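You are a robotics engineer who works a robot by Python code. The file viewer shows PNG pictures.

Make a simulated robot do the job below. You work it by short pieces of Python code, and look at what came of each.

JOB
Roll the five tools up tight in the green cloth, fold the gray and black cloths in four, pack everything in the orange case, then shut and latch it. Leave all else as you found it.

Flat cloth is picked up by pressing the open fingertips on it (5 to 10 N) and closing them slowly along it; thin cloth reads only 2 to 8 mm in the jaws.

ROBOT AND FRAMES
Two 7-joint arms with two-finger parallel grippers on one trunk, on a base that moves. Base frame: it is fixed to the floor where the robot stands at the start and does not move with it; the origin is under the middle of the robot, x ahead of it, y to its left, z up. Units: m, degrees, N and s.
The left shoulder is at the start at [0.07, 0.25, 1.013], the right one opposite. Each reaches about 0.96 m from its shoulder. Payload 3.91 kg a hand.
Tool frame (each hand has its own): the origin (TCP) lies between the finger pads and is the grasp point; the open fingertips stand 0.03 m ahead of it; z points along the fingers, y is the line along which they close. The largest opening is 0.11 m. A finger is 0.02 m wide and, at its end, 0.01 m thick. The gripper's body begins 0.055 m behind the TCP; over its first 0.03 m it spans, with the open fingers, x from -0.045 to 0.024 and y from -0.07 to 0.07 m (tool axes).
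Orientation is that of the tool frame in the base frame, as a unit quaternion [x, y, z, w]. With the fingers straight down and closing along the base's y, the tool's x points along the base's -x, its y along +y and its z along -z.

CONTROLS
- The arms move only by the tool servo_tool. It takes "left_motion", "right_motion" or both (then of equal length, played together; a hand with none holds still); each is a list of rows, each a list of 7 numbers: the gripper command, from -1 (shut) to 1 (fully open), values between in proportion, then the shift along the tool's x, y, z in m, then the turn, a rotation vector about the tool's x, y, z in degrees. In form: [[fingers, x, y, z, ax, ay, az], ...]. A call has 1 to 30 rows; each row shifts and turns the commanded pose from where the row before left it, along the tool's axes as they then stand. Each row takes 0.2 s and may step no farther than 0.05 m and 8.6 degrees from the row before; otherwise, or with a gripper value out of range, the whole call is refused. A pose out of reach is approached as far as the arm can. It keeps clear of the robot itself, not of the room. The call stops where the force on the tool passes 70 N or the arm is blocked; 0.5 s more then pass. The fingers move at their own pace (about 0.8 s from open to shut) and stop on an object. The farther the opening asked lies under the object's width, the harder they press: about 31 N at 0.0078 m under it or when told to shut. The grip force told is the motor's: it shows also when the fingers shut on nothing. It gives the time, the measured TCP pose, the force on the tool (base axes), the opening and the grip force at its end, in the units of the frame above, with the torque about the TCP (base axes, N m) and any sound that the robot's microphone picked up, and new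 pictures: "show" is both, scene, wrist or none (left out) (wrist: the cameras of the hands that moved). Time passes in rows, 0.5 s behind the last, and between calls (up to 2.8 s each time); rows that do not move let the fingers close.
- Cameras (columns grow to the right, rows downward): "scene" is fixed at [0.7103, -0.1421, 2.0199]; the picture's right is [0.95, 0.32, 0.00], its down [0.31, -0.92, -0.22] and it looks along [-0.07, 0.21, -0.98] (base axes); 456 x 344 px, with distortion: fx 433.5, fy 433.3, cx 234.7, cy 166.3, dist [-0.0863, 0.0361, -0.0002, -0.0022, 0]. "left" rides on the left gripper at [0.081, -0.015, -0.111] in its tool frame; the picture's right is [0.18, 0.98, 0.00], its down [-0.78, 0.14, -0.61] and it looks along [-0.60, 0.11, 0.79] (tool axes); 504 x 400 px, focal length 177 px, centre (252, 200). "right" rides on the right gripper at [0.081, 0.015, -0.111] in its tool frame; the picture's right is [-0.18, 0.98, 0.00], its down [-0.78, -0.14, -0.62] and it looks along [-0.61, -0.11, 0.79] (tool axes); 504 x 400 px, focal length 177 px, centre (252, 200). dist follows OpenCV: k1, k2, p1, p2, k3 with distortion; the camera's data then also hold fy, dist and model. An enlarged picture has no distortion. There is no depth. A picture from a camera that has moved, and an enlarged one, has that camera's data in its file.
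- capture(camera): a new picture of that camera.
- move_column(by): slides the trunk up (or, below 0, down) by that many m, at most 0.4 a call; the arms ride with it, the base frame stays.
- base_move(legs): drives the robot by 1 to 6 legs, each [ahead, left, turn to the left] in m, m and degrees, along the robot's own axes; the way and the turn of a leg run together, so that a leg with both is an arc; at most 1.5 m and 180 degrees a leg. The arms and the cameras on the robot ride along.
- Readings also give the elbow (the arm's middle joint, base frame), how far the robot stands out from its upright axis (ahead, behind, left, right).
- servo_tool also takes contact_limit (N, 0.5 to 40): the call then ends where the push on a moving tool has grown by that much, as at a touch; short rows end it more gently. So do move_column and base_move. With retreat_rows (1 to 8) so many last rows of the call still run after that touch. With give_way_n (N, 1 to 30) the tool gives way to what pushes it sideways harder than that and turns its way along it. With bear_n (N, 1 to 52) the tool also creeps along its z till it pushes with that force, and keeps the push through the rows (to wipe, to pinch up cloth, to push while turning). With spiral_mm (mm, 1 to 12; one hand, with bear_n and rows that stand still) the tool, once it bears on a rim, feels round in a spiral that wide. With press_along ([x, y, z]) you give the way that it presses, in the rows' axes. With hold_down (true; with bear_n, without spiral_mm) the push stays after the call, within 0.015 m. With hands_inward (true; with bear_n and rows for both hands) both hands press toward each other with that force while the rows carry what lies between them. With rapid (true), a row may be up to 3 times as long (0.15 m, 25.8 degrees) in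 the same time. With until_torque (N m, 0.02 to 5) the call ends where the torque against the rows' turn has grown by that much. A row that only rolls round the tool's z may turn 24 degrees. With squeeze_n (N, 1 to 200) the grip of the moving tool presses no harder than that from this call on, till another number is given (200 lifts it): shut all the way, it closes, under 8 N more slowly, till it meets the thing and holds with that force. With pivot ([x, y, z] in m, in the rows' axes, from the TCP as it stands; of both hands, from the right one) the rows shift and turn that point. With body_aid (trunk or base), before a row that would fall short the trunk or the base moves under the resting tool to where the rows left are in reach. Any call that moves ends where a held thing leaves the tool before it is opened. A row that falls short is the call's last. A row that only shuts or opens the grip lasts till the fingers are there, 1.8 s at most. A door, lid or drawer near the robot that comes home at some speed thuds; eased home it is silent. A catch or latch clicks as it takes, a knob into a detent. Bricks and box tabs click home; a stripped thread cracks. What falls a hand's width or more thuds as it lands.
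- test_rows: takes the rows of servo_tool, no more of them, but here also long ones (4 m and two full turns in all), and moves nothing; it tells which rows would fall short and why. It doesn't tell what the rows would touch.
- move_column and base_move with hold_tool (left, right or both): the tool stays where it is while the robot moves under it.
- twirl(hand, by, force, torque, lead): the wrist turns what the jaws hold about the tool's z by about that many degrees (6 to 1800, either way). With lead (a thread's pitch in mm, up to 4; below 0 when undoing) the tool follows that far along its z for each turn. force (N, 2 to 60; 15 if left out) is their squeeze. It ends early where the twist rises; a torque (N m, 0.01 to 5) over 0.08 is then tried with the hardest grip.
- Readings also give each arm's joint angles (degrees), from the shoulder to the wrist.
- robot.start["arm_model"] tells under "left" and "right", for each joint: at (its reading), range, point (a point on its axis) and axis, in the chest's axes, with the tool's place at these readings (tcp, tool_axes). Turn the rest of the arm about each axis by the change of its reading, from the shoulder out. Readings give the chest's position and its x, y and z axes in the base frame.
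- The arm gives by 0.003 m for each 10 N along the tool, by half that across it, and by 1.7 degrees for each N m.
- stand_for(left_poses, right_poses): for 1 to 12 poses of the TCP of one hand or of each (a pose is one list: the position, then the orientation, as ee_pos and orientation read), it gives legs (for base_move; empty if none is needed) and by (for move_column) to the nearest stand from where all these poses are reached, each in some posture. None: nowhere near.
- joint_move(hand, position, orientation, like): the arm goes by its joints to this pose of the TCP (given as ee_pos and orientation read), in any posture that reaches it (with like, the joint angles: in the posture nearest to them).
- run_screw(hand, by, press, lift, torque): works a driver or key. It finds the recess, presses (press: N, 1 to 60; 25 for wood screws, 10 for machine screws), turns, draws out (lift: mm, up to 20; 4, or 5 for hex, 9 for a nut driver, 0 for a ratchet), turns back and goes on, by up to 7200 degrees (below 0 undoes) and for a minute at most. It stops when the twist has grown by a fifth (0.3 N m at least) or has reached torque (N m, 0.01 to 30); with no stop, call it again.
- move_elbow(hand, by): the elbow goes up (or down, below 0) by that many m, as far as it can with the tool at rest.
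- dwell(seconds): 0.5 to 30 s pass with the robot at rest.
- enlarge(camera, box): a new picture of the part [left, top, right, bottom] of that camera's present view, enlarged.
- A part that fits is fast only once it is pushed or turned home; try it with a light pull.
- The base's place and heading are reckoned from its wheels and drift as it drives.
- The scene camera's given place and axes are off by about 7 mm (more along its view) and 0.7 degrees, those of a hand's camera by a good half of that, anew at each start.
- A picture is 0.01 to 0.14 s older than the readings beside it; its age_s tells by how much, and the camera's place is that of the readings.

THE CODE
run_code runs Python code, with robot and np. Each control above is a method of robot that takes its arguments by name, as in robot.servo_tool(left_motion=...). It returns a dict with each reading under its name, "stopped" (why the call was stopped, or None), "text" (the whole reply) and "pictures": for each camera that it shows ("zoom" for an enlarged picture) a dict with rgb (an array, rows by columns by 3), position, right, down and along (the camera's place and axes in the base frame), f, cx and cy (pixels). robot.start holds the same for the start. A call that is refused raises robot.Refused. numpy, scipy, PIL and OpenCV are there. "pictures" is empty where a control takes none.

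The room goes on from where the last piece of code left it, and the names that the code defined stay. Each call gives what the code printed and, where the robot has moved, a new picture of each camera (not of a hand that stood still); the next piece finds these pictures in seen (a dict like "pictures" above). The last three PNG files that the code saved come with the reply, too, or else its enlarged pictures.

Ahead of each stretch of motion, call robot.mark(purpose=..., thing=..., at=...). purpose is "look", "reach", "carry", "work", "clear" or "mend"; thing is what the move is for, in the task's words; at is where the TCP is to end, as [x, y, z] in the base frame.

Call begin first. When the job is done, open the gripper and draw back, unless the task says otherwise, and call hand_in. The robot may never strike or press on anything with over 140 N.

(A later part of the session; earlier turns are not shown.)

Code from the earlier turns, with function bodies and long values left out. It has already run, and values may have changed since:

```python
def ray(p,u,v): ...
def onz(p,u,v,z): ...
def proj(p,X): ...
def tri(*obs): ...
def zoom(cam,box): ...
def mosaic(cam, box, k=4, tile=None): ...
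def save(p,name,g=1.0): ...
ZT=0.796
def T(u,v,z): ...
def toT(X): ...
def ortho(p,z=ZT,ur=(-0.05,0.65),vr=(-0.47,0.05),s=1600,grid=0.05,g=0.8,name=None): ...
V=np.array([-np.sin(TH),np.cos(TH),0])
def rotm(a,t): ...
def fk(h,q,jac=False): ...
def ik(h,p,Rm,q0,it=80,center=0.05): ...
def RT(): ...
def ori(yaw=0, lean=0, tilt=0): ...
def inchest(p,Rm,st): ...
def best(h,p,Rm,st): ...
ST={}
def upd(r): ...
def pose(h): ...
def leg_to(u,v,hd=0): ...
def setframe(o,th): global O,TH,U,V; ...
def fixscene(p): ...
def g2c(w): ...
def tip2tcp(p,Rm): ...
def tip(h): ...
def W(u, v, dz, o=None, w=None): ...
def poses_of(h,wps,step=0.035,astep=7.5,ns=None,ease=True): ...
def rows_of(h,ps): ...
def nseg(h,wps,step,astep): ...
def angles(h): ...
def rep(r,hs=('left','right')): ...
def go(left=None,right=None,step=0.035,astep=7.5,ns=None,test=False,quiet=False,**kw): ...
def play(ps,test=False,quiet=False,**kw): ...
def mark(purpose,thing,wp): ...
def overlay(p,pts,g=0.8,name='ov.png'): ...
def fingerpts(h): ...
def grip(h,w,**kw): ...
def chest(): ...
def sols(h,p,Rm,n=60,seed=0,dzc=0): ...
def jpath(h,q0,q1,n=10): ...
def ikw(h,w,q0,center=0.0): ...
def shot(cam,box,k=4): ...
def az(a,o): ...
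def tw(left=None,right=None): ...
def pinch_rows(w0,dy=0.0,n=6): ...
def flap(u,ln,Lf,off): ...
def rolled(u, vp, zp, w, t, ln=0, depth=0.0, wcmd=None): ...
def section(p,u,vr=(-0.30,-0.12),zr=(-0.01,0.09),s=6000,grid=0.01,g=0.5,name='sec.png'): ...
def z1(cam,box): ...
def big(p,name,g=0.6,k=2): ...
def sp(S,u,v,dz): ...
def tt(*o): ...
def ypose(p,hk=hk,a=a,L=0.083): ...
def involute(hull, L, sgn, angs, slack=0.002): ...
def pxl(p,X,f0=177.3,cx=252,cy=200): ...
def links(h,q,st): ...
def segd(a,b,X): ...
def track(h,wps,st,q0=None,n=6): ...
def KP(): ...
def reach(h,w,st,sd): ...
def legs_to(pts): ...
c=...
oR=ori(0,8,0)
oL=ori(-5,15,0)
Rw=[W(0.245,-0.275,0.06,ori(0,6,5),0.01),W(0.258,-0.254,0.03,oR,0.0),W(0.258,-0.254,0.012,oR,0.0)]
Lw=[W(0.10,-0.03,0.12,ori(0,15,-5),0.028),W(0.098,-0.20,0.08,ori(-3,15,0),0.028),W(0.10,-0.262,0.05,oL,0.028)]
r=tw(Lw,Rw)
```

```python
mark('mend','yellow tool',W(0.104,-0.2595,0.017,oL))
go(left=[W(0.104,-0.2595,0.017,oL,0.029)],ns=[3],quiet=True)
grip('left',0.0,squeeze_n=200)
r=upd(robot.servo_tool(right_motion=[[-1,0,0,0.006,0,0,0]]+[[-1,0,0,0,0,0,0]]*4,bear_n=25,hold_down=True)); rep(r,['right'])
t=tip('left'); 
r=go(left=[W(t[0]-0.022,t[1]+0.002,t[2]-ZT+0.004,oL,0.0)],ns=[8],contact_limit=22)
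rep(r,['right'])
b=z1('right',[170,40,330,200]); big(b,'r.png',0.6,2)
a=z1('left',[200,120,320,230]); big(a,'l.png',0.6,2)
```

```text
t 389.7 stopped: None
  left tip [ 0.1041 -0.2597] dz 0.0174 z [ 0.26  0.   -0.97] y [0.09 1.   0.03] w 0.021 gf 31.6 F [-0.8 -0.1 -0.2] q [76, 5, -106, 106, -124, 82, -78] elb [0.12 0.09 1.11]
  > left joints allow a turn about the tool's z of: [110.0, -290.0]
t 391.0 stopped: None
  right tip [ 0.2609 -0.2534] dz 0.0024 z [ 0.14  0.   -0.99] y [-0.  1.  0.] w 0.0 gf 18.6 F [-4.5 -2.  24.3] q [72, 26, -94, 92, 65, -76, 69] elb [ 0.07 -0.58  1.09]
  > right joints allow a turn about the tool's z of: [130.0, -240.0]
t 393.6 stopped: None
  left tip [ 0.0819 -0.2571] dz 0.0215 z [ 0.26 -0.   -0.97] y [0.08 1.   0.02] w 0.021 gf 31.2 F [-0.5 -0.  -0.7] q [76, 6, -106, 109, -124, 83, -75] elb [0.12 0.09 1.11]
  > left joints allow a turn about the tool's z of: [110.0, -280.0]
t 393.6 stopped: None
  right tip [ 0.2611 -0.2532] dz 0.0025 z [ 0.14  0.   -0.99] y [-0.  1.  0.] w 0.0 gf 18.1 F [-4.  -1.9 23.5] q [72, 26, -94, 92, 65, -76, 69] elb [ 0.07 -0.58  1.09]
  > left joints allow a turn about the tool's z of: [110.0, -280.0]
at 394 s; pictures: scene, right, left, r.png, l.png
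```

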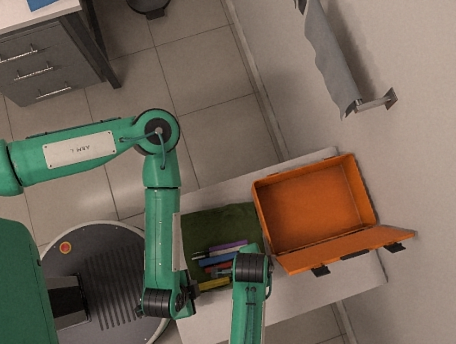

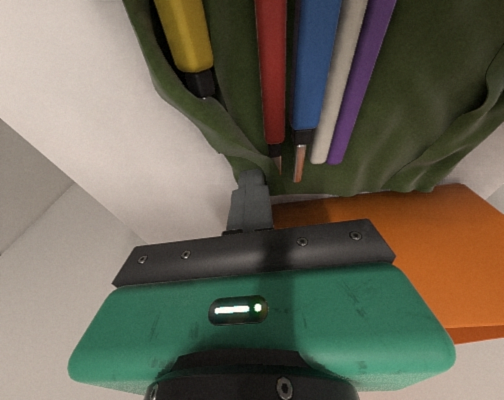

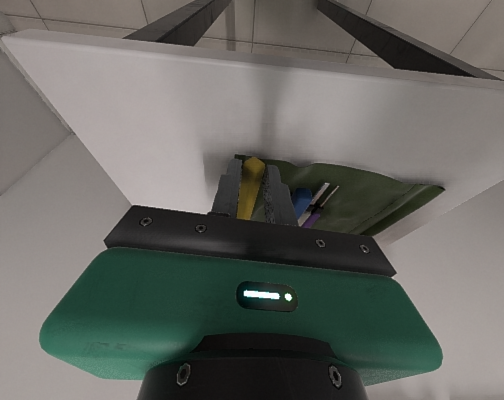

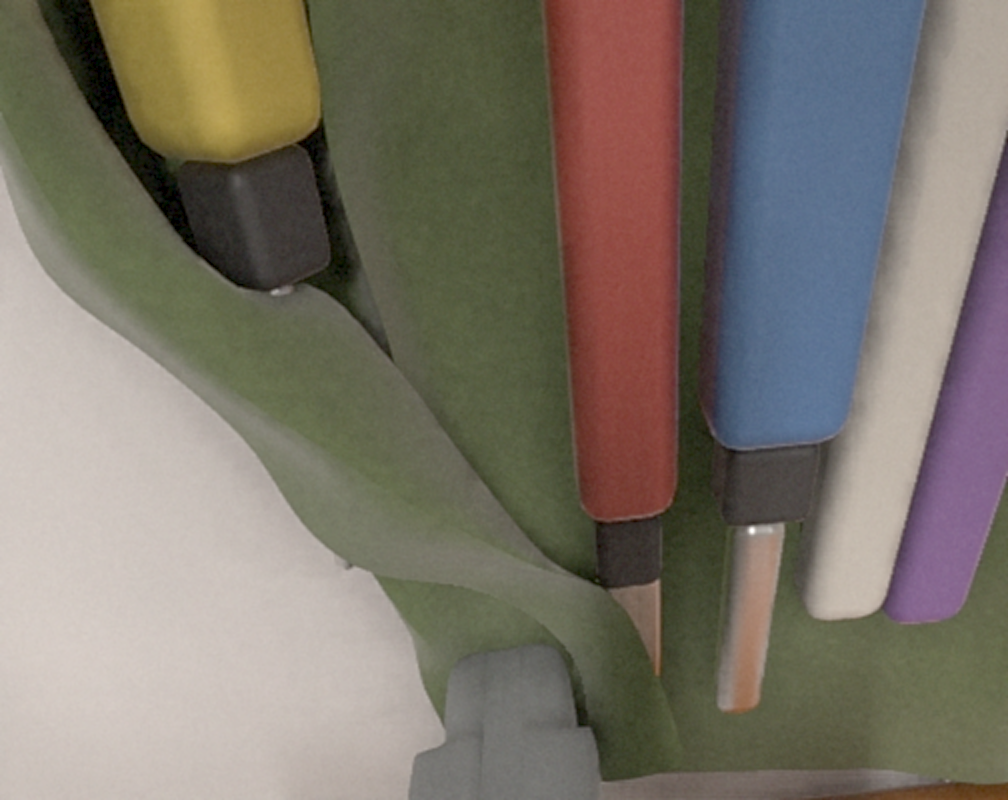

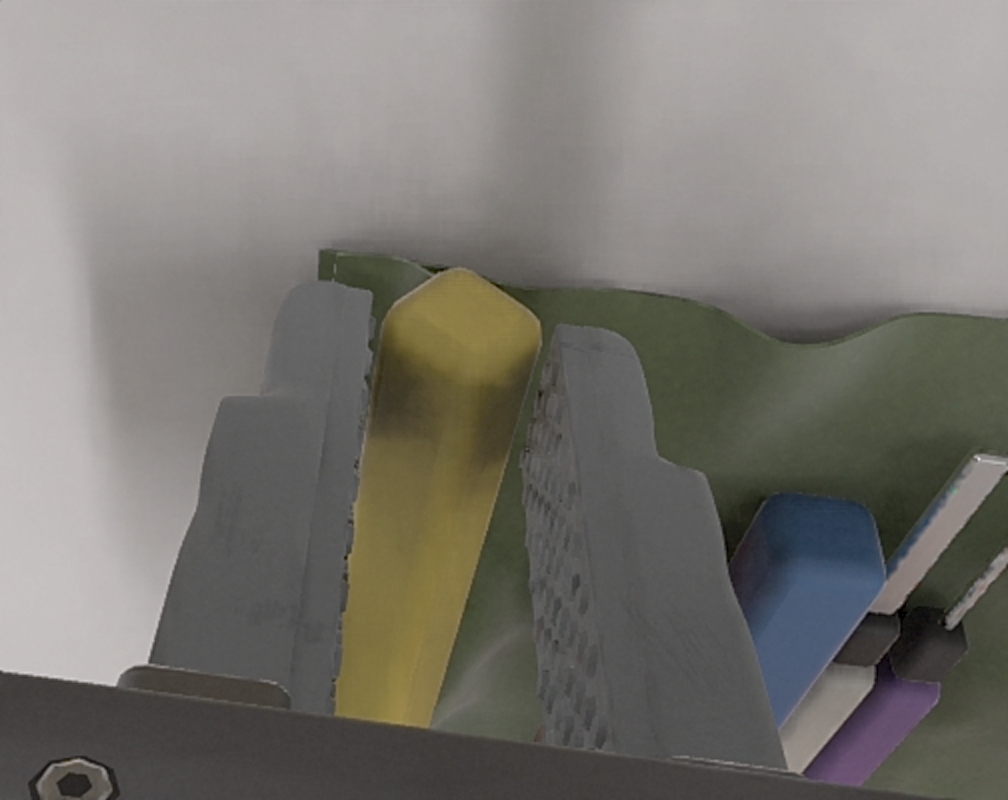

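```python
t=tip('left')
Lw=[W(t[0]-0.038,t[1]+0.003,t[2]-ZT+0.002,oL,0.0),W(t[0]-0.046,t[1]+0.004,t[2]-ZT+0.014,oL,0.0)]
r=tw(Lw)
if 'every row' in r['text']:
    mark('mend','yellow tool',Lw[-1])
    r=go(left=Lw,ns=[6,2],contact_limit=8)
    b=z1('right',[140,0,340,200]); big(b,'r.png',0.6,2)
    c=z1('scene',[190,235,275,300]); big(c,'s.png',0.6,2)
```

```text
every row is in reach
t 396.3 stopped: None
  left tip [ 0.0365 -0.2531] dz 0.0358 z [ 0.26 -0.   -0.97] y [0.08 1.   0.02] w 0.021 gf 30.8 F [-1.  -0.2 -0.6] q [76, 4, -106, 115, -124, 88, -68] elb [0.12 0.09 1.11]
  > left joints allow a turn about the tool's z of: [120.0, -270.0]
at 396 s; pictures: scene, left, r.png, s.png
```

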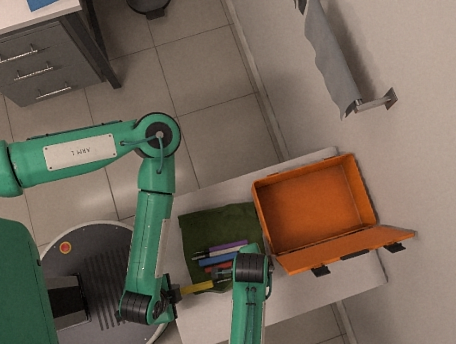

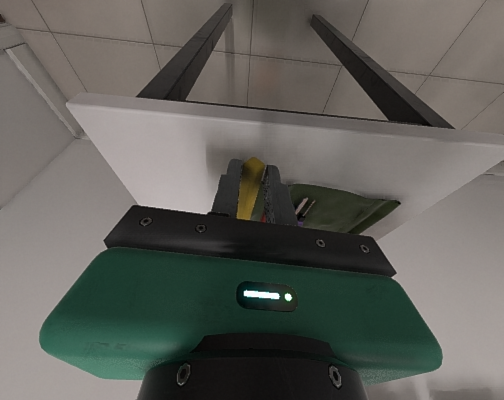

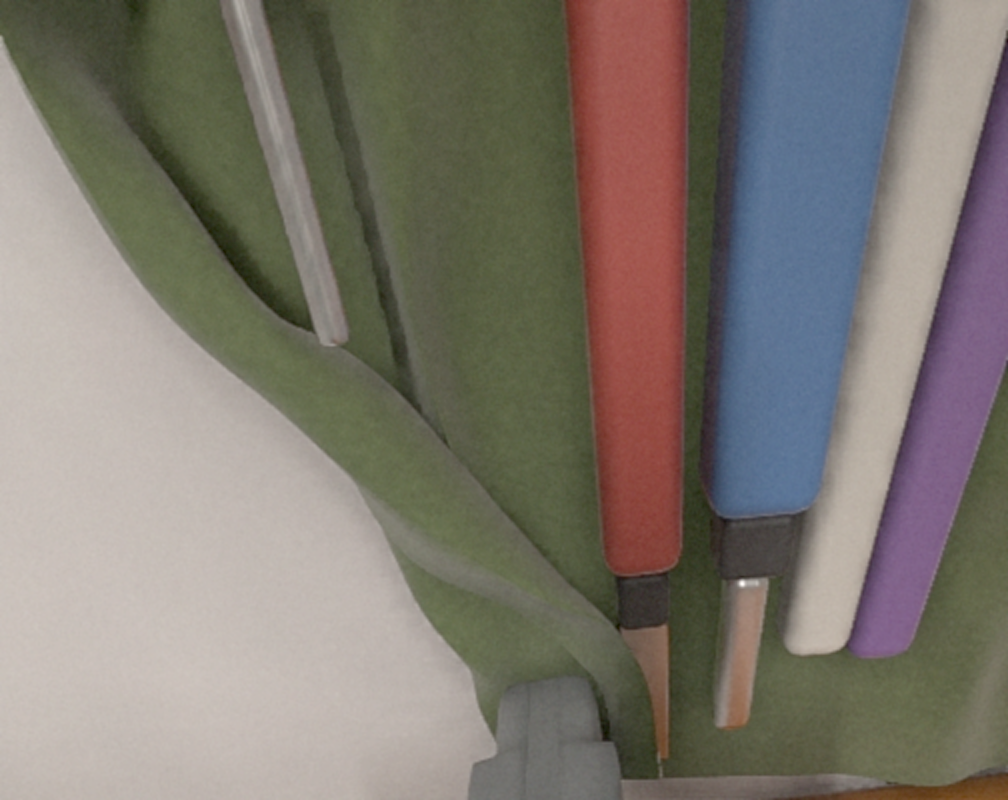

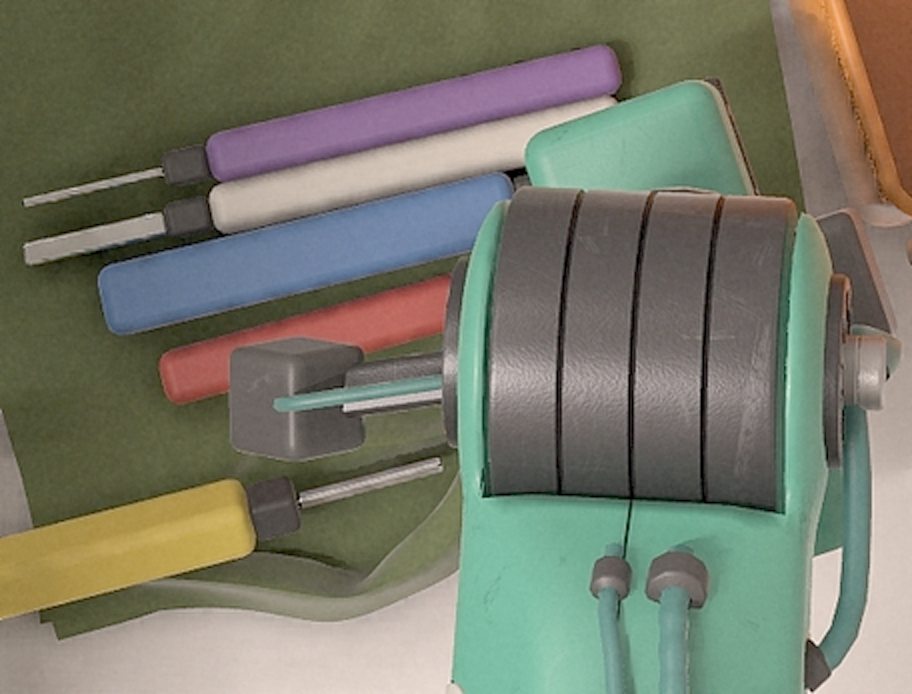

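```python
oL2=ori(-5,15,0)
Lw=[W(0.045,-0.235,0.055,oL2,0.0),W(0.07,-0.125,0.05,oL2,0.0),W(0.072,-0.112,0.0158,oL2,0.0),W(0.072,-0.112,0.0158,oL2,0.032),W(0.072,-0.112,0.0158,oL2,0.034),W(0.068,-0.105,0.06,ori(-3,15,0),0.034),W(0.10,0.06,0.13,ori(0,15,-8),0.03)]
Rw=[W(0.258,-0.256,0.03,ori(0,8,0),0.0),W(0.25,-0.26,0.05,ori(0,5,0),0.012),W(0.245,-0.258,0.055,ori(0,3,0),0.026),W(0.245,-0.258,0.055,ori(0,3,0),0.026),W(0.245,-0.258,0.055,ori(0,3,0),0.026),W(0.23,-0.25,0.055,ori(0,0,0),0.026),W(0.178,-0.228,0.045,ori(-3,0,0),0.026)]
r=tw(Lw,Rw)
if 'every row' in r['text']:
    mark('mend','yellow tool',Lw[2])
    go(left=Lw,right=Rw,ns=[2,4,3,1,1,2,6],squeeze_n=25)
    b=shot('right',[130,0,420,240],4); save(b,'r.png',0.6)
    ortho(b,z=ZT+0.013,ur=(0.04,0.31),vr=(-0.31,-0.08),s=4000,grid=0.01,g=0.55,name='o.png'); print(toT(b['position']))
    c=z1('scene',[200,225,285,295]); big(c,'s.png',0.6,2)
```

```text
every row is in reach
t 401.7 stopped: None
  left tip [0.101  0.0591] dz 0.1309 z [ 0.26 -0.13 -0.96] y [ 0.    0.99 -0.14] w 0.0291 gf 0.1 F [-0.8 -0.1 -0.2] q [90, 65, -105, 137, -115, 68, -102] elb [-0.08  0.43  1.21]
  right tip [ 0.1777 -0.2281] dz 0.0328 z [ 0. -0. -1.] y [ 0.05  1.   -0.  ] w 0.0261 gf 0.1 F [0.1 0.7 0.2] q [72, 26, -93, 102, 72, -83, 80] elb [ 0.07 -0.58  1.1 ]
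  > left joints allow a turn about the tool's z of: [70.0, -280.0]
  > right joints allow a turn about the tool's z of: [110.0, -250.0]
[ 0.0982 -0.2089  0.9688]
at 402 s; pictures: scene, right, left, r.png, o.png, s.png
```

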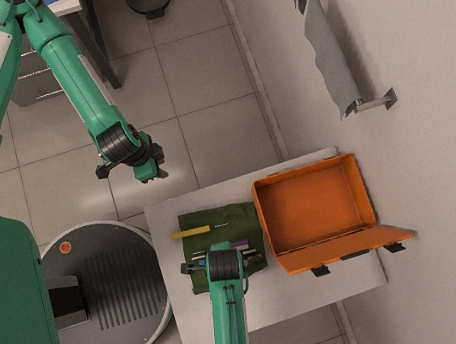

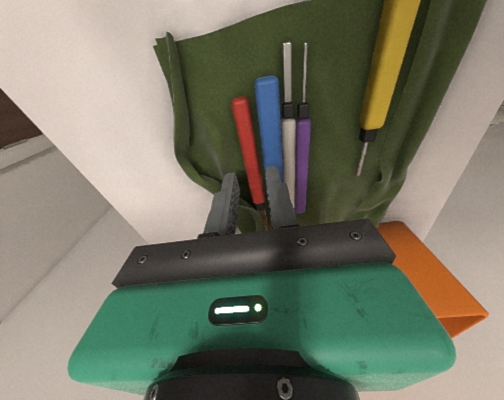

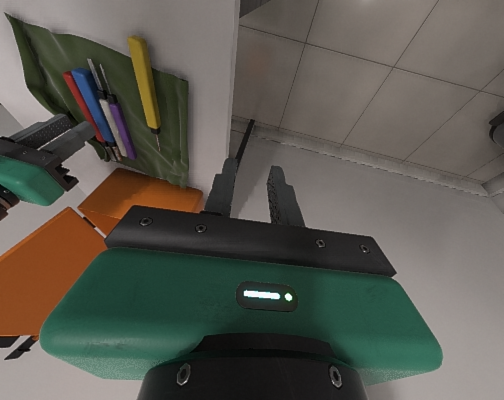

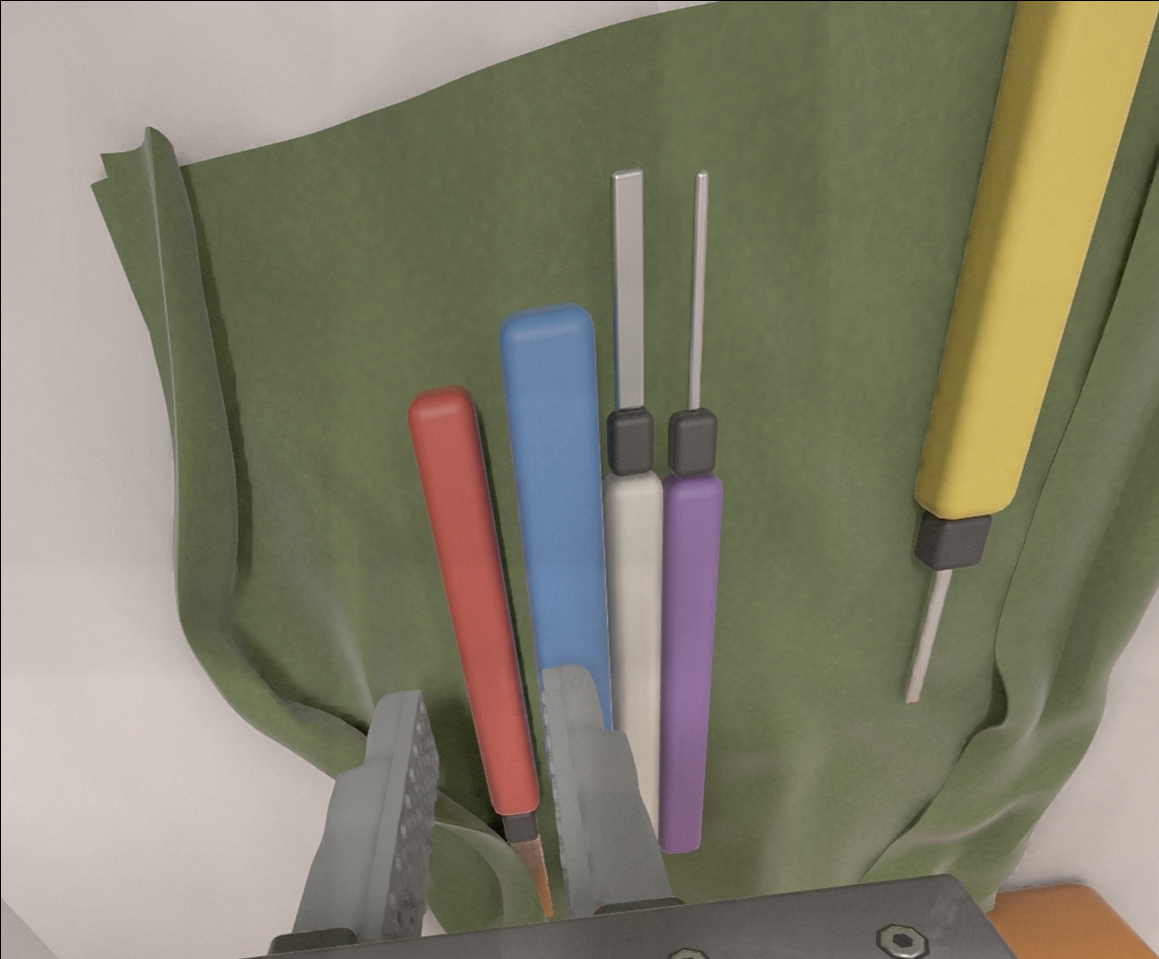

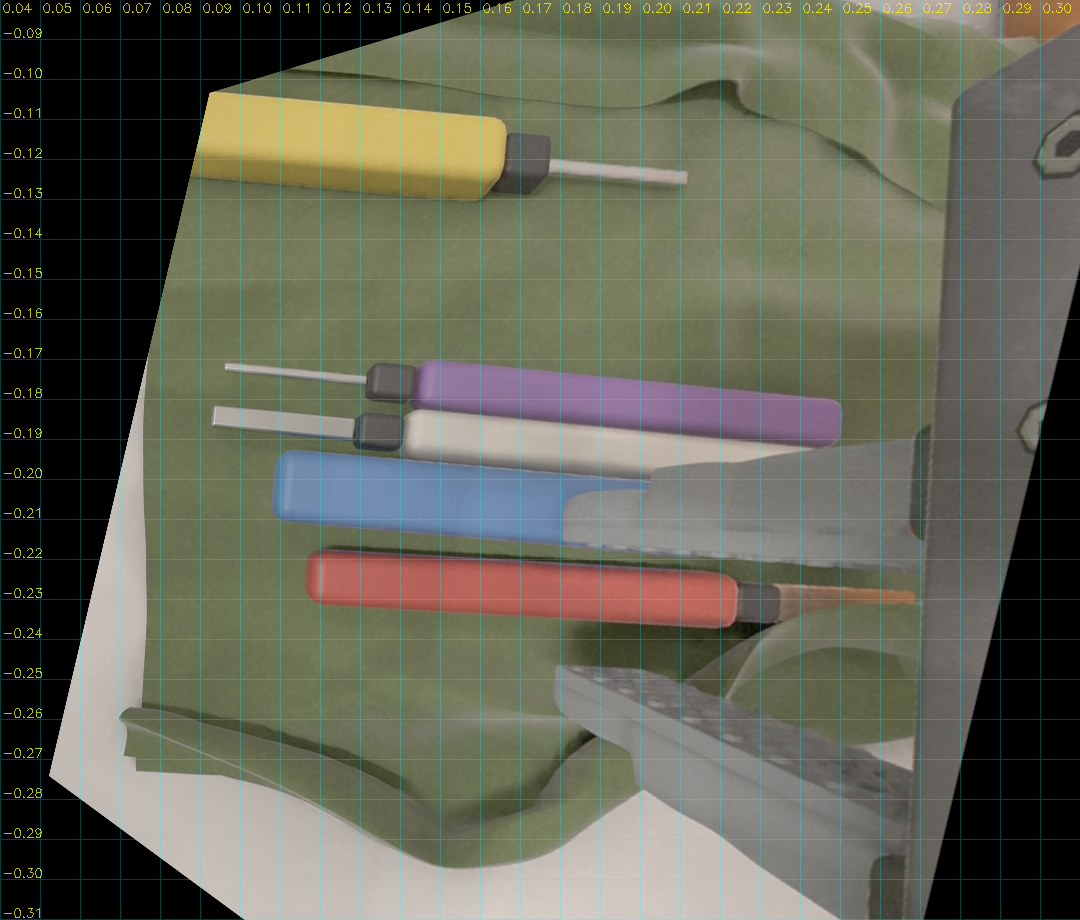

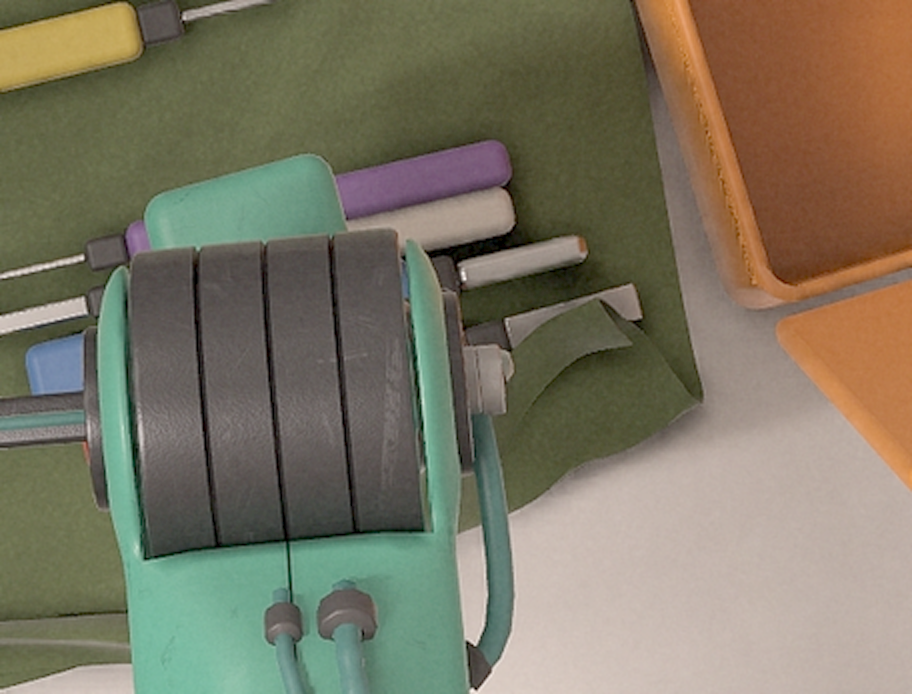

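```python
orr=ori(-3.5,0,0)
mark('mend','red tool',W(0.175,-0.237,0.0085,orr))
go(right=[W(0.175,-0.2375,0.021,orr,0.021)],ns=[2],quiet=True)
g=g2c(0.021); p,Rm=pose('right'); d=Rm.T@(-0.010*V)/3
r=upd(robot.servo_tool(right_motion=[[g,0,0,0.002,0,0,0]]+[[g,0,0,0,0,0,0]]*2+[[g,*d,0,0,0]]*3,bear_n=2)); rep(r,['right'])
b=shot('right',[170,40,330,230],5); ortho(b,z=ZT+0.013,ur=(0.09,0.28),vr=(-0.28,-0.16),s=5000,grid=0.01,g=0.55,name='o.png')
```

```text
t 404.3 stopped: None
  right tip [ 0.1756 -0.2481] dz 0.0153 z [-0. -0. -1.] y [ 0.06  1.   -0.  ] w 0.0201 gf 0.1 F [-0.5  0.3  0.4] q [70, 28, -93, 103, 70, -82, 79] elb [ 0.06 -0.6   1.09]
  > right joints allow a turn about the tool's z of: [110.0, -250.0]
at 404 s; pictures: scene, right, o.png
```

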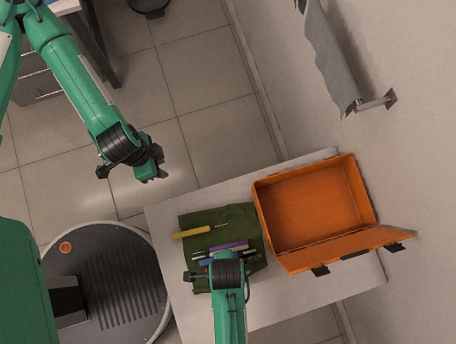

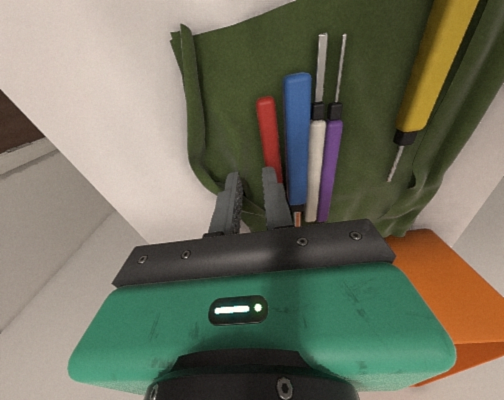

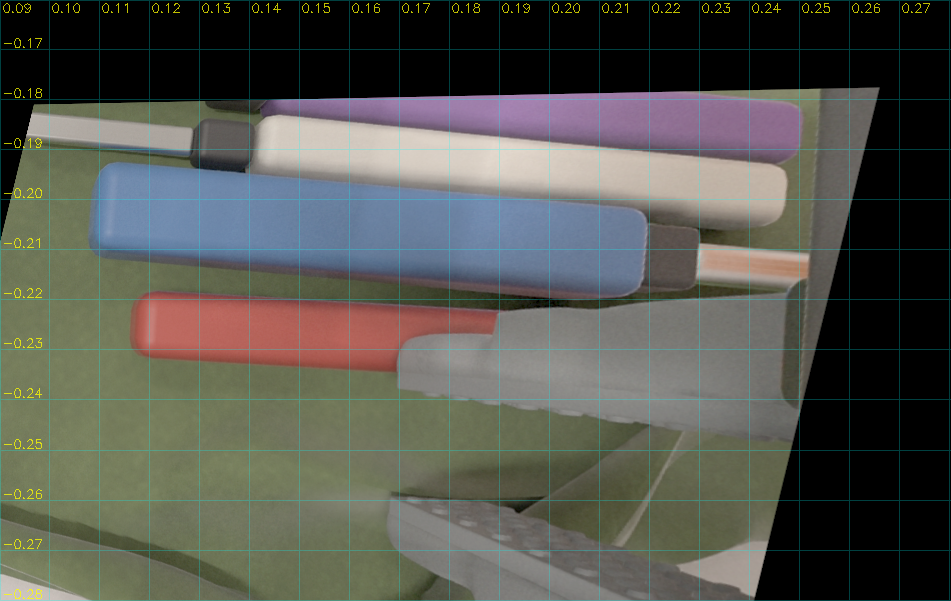

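```python
go(right=[W(0.175,-0.2385,0.017,orr,0.0205),W(0.175,-0.2385,0.0132,orr,0.0205),W(0.175,-0.2385,0.0132,orr,0.0205),W(0.175,-0.2485,0.0132,orr,0.0205)],ns=[1,1,1,3])
b=shot('right',[170,40,330,230],5); ortho(b,z=ZT+0.013,ur=(0.09,0.28),vr=(-0.28,-0.16),s=5000,grid=0.01,g=0.55,name='o.png')
```

```text
t 405.8 stopped: None
  right tip [ 0.1747 -0.2473] dz 0.0148 z [-0.  0. -1.] y [0.06 1.   0.  ] w 0.0201 gf 0.3 F [-0.1  1.3  4.1] q [70, 29, -93, 103, 70, -82, 79] elb [ 0.06 -0.6   1.09]
  > right joints allow a turn about the tool's z of: [120.0, -250.0]
at 406 s; pictures: scene, o.png
```

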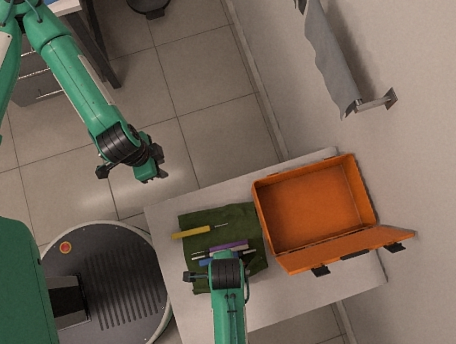

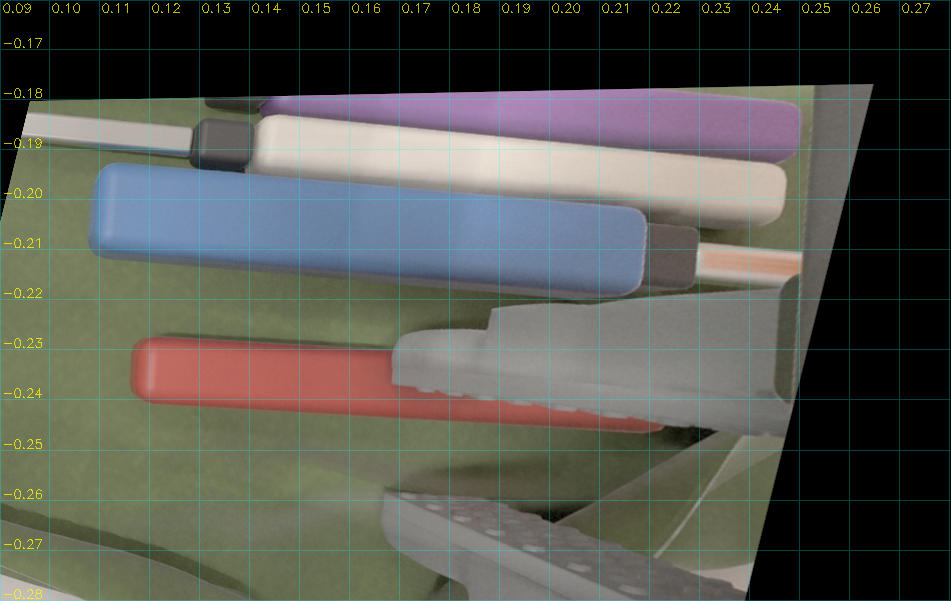

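```python
go(right=[W(0.175,-0.247,0.0205,orr,0.0205),W(0.175,-0.2385,0.020,orr,0.0205),W(0.175,-0.2385,0.0088,orr,0.0205)],ns=[1,2,2],quiet=True)
grip('right',0.0,squeeze_n=18)
oq=ori(-5.3,0,0)
if 0.009<ST['right_gripper_width']<0.017:
    mark('mend','red tool',W(0.168,-0.1905,0.0215,oq))
    go(right=[W(0.175,-0.232,0.014,orr,0.0),W(0.173,-0.229,0.036,orr,0.0),W(0.168,-0.190,0.034,oq,0.0),W(0.168,-0.190,0.0235,oq,0.0)],ns=[2,2,3,2])
b=shot('right',[130,20,330,230],5); ortho(b,z=ZT+0.02,ur=(0.07,0.28),vr=(-0.30,-0.16),s=5000,grid=0.01,g=0.55,name='o.png'); print(toT(b['position']))
a=z1('left',[40,50,160,170]); big(a,'l.png',0.6,2)
```

```text
t 408.0 stopped: None
  right tip [ 0.1752 -0.2396] dz 0.0076 z [ 0. -0. -1.] y [ 0.06  1.   -0.  ] w 0.0132 gf 15.9 F [-0.2  0.3  0.2] q [70, 27, -93, 102, 69, -82, 80] elb [ 0.07 -0.59  1.09]
  > right joints allow a turn about the tool's z of: [120.0, -250.0]
t 410.3 stopped: None
  right tip [ 0.1674 -0.1891] dz 0.0250 z [ 0. -0. -1.] y [ 0.09  1.   -0.  ] w 0.0132 gf 15.9 F [0.5 0.4 3.5] q [71, 21, -92, 100, 70, -84, 86] elb [ 0.08 -0.55  1.09]
  > right joints allow a turn about the tool's z of: [90.0, -260.0]
[ 0.0883 -0.1667  0.9611]
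at 410 s; pictures: scene, right, o.png, l.png
```

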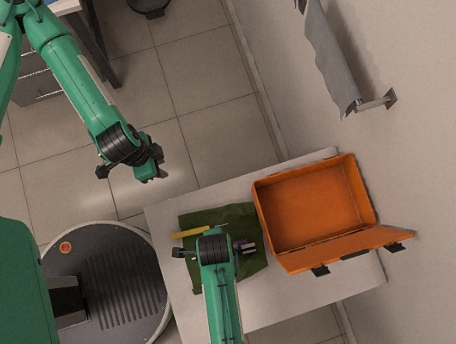

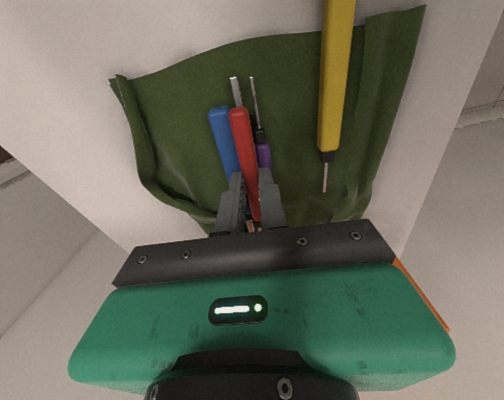

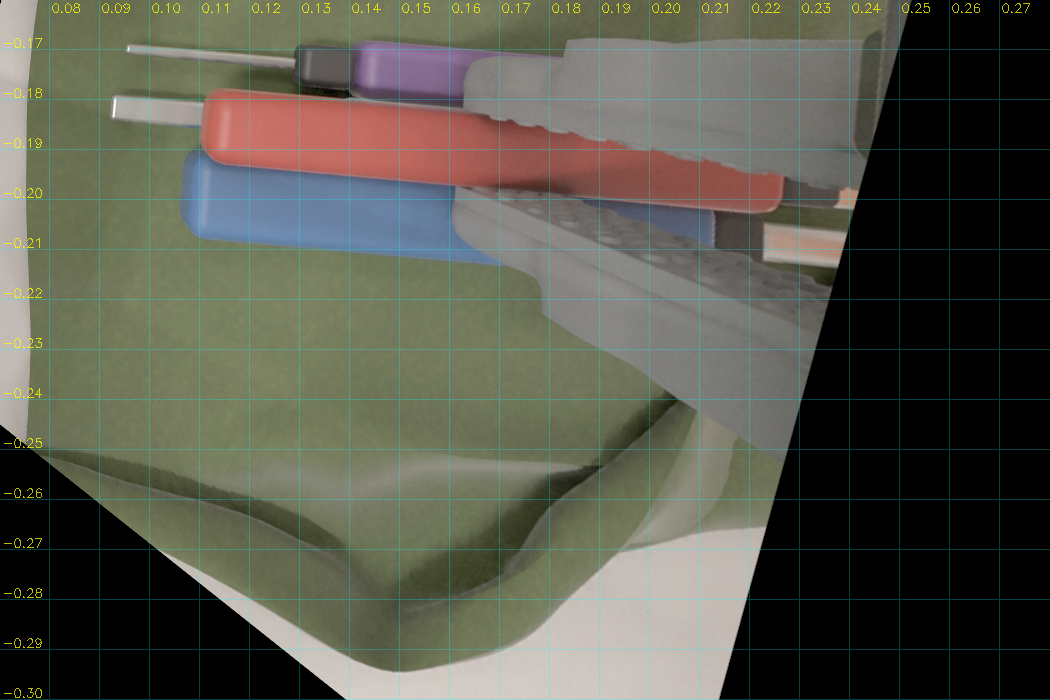

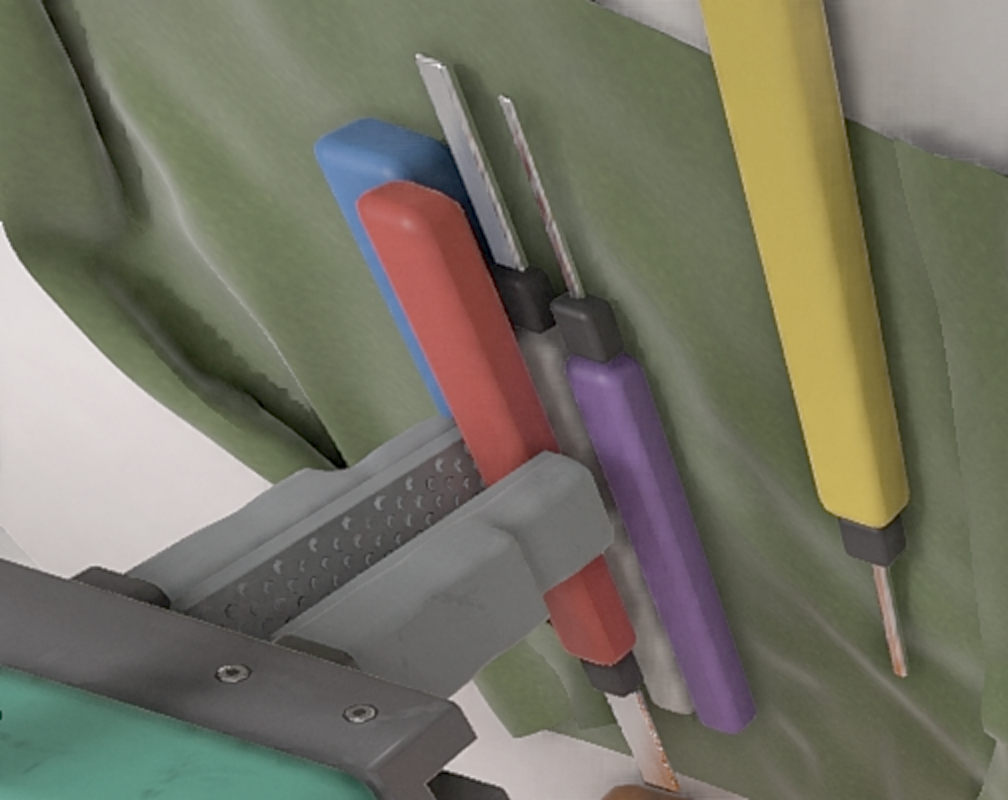

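```python
r=go(right=[W(0.1678,-0.1865,0.0262,oq,0.0),W(0.1678,-0.1865,0.0225,oq,0.0)],ns=[1,2])
b=z1('right',[190,70,310,190]); big(b,'r.png',0.6,2)
a=z1('left',[40,50,160,170]); big(a,'l.png',0.6,2)
```

```text
t 411.2 stopped: None
  right tip [ 0.1678 -0.1869] dz 0.0206 z [-0. -0. -1.] y [ 0.09  1.   -0.  ] w 0.0132 gf 15.9 F [-0.   0.1 -0.2] q [70, 21, -92, 100, 70, -84, 85] elb [ 0.08 -0.55  1.08]
  > right joints allow a turn about the tool's z of: [90.0, -260.0]
at 411 s; pictures: scene, right, r.png, l.png
```

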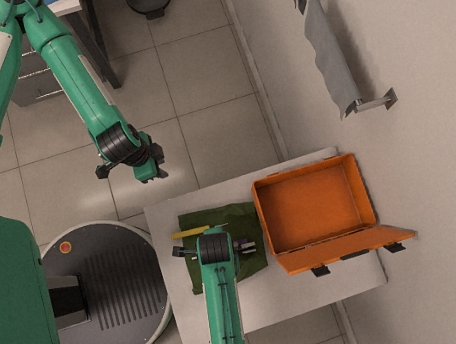

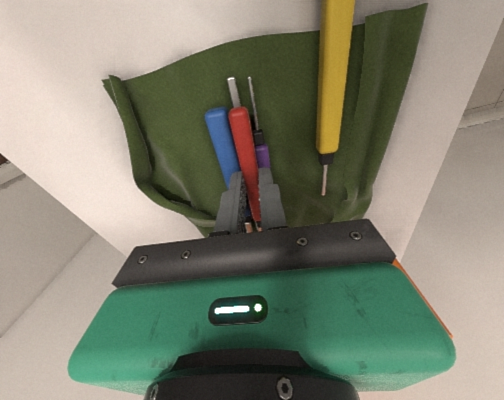

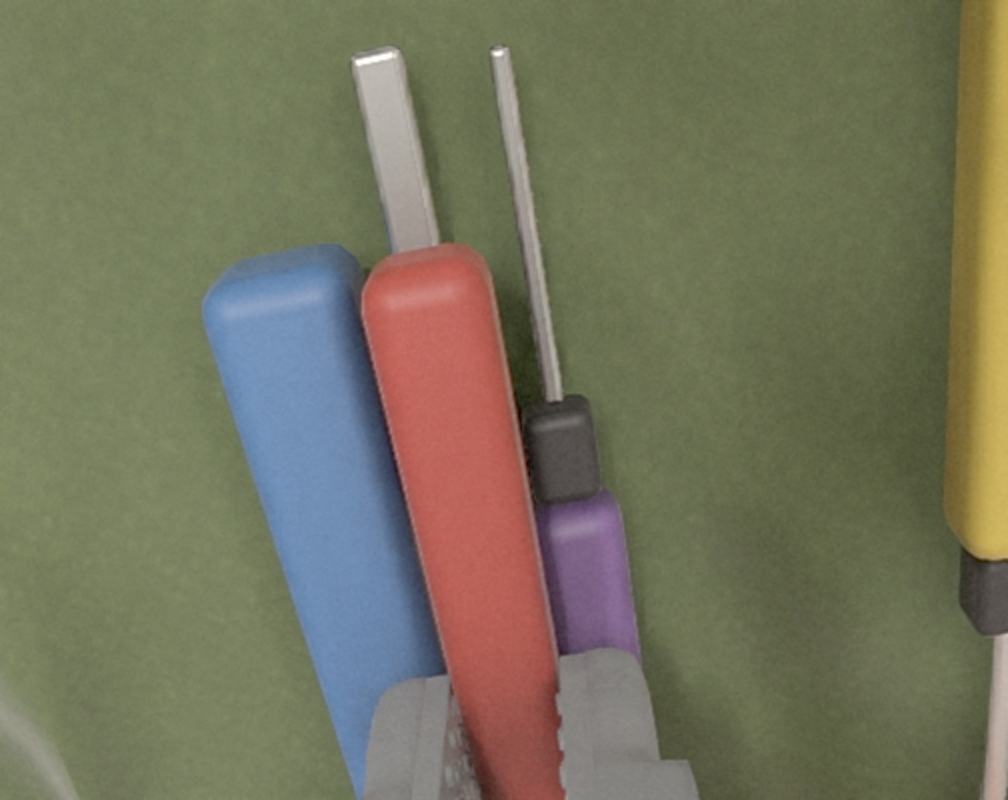

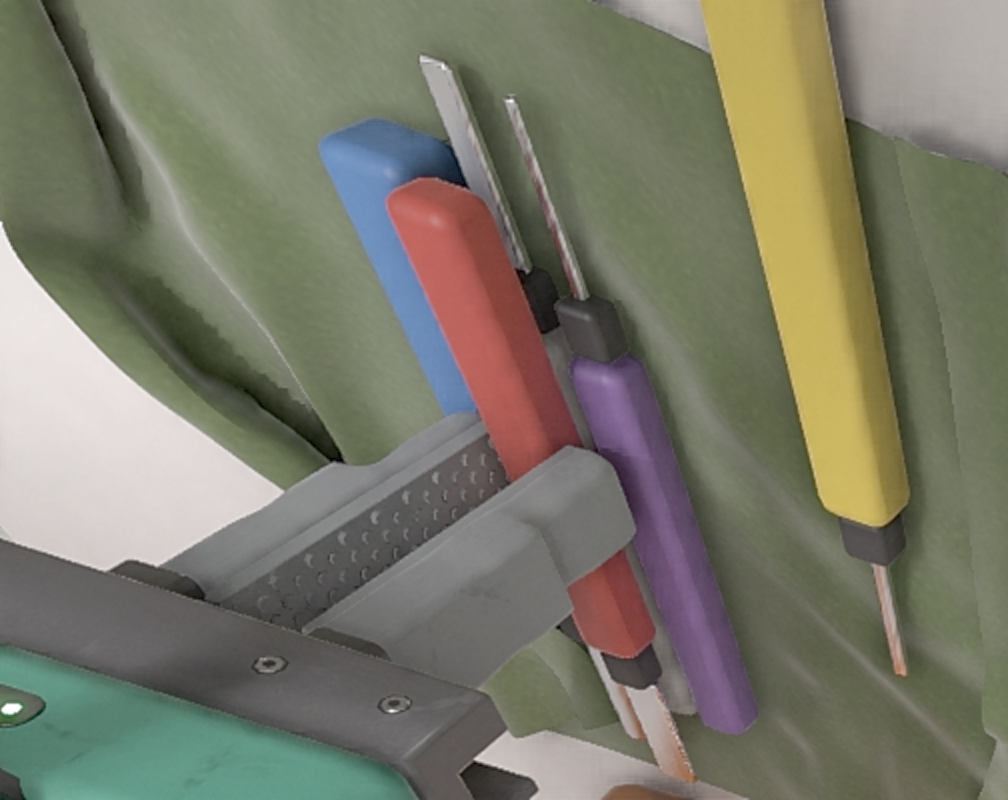

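```python
Rw=[W(0.1678,-0.1869,0.0208,oq,0.02),W(0.1678,-0.1869,0.0208,oq,0.021),W(0.166,-0.184,0.045,oq,0.025),W(0.125,-0.117,0.04,oq,0.032)]
mark('mend','yellow tool',W(0.125,-0.117,0.0115,oq))
go(right=Rw,ns=[1,1,2,3])
b=shot('right',[110,50,330,235],5); ortho(b,z=ZT+0.018,ur=(0.04,0.25),vr=(-0.23,-0.08),s=5000,grid=0.01,g=0.55,name='o.png'); print(toT(b['position']))
```

```text
t 413.2 stopped: None
  right tip [ 0.1258 -0.1175] dz 0.0406 z [ 0.  0. -1.] y [0.1 1.  0. ] w 0.0333 gf 0.1 F [0.2 0.2 0.2] q [71, 12, -92, 101, 70, -87, 95] elb [ 0.1  -0.49  1.08]
  > right joints allow a turn about the tool's z of: [90.0, -270.0]
[ 0.0475 -0.0946  0.9771]
at 414 s; pictures: scene, right, o.png
```

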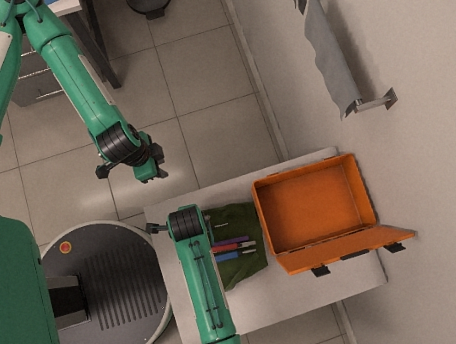

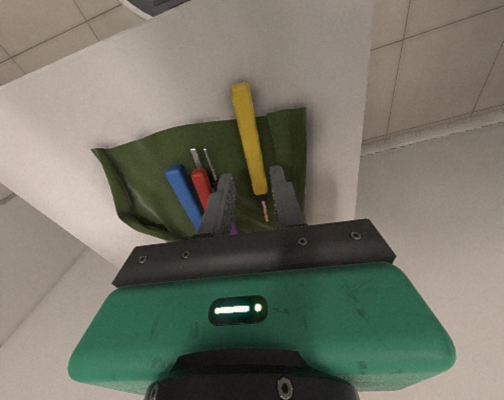

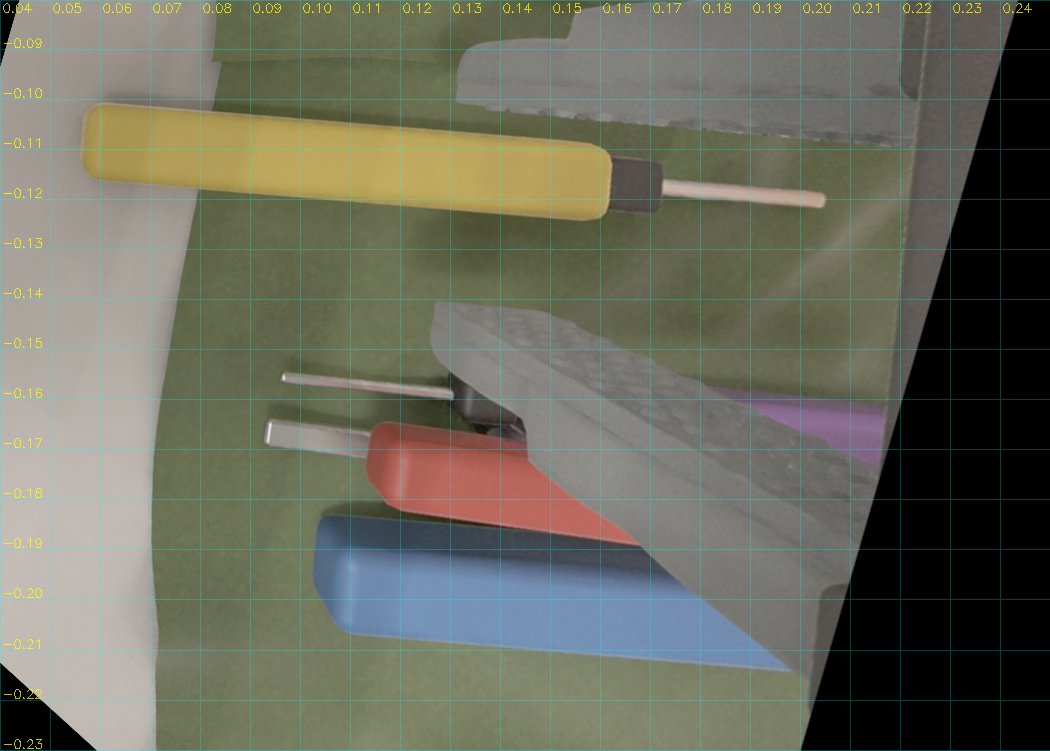

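```python
c=z1('scene',[200,220,280,285]); big(c,'s.png',0.6,2)
a=z1('left',[40,50,160,170]); big(a,'l.png',0.6,2)
ortho(c,z=ZT+0.012,ur=(0.12,0.31),vr=(-0.28,-0.13),s=5000,grid=0.01,g=0.55,name='o.png')
```

```text
at 414 s; pictures: s.png, l.png, o.png
```

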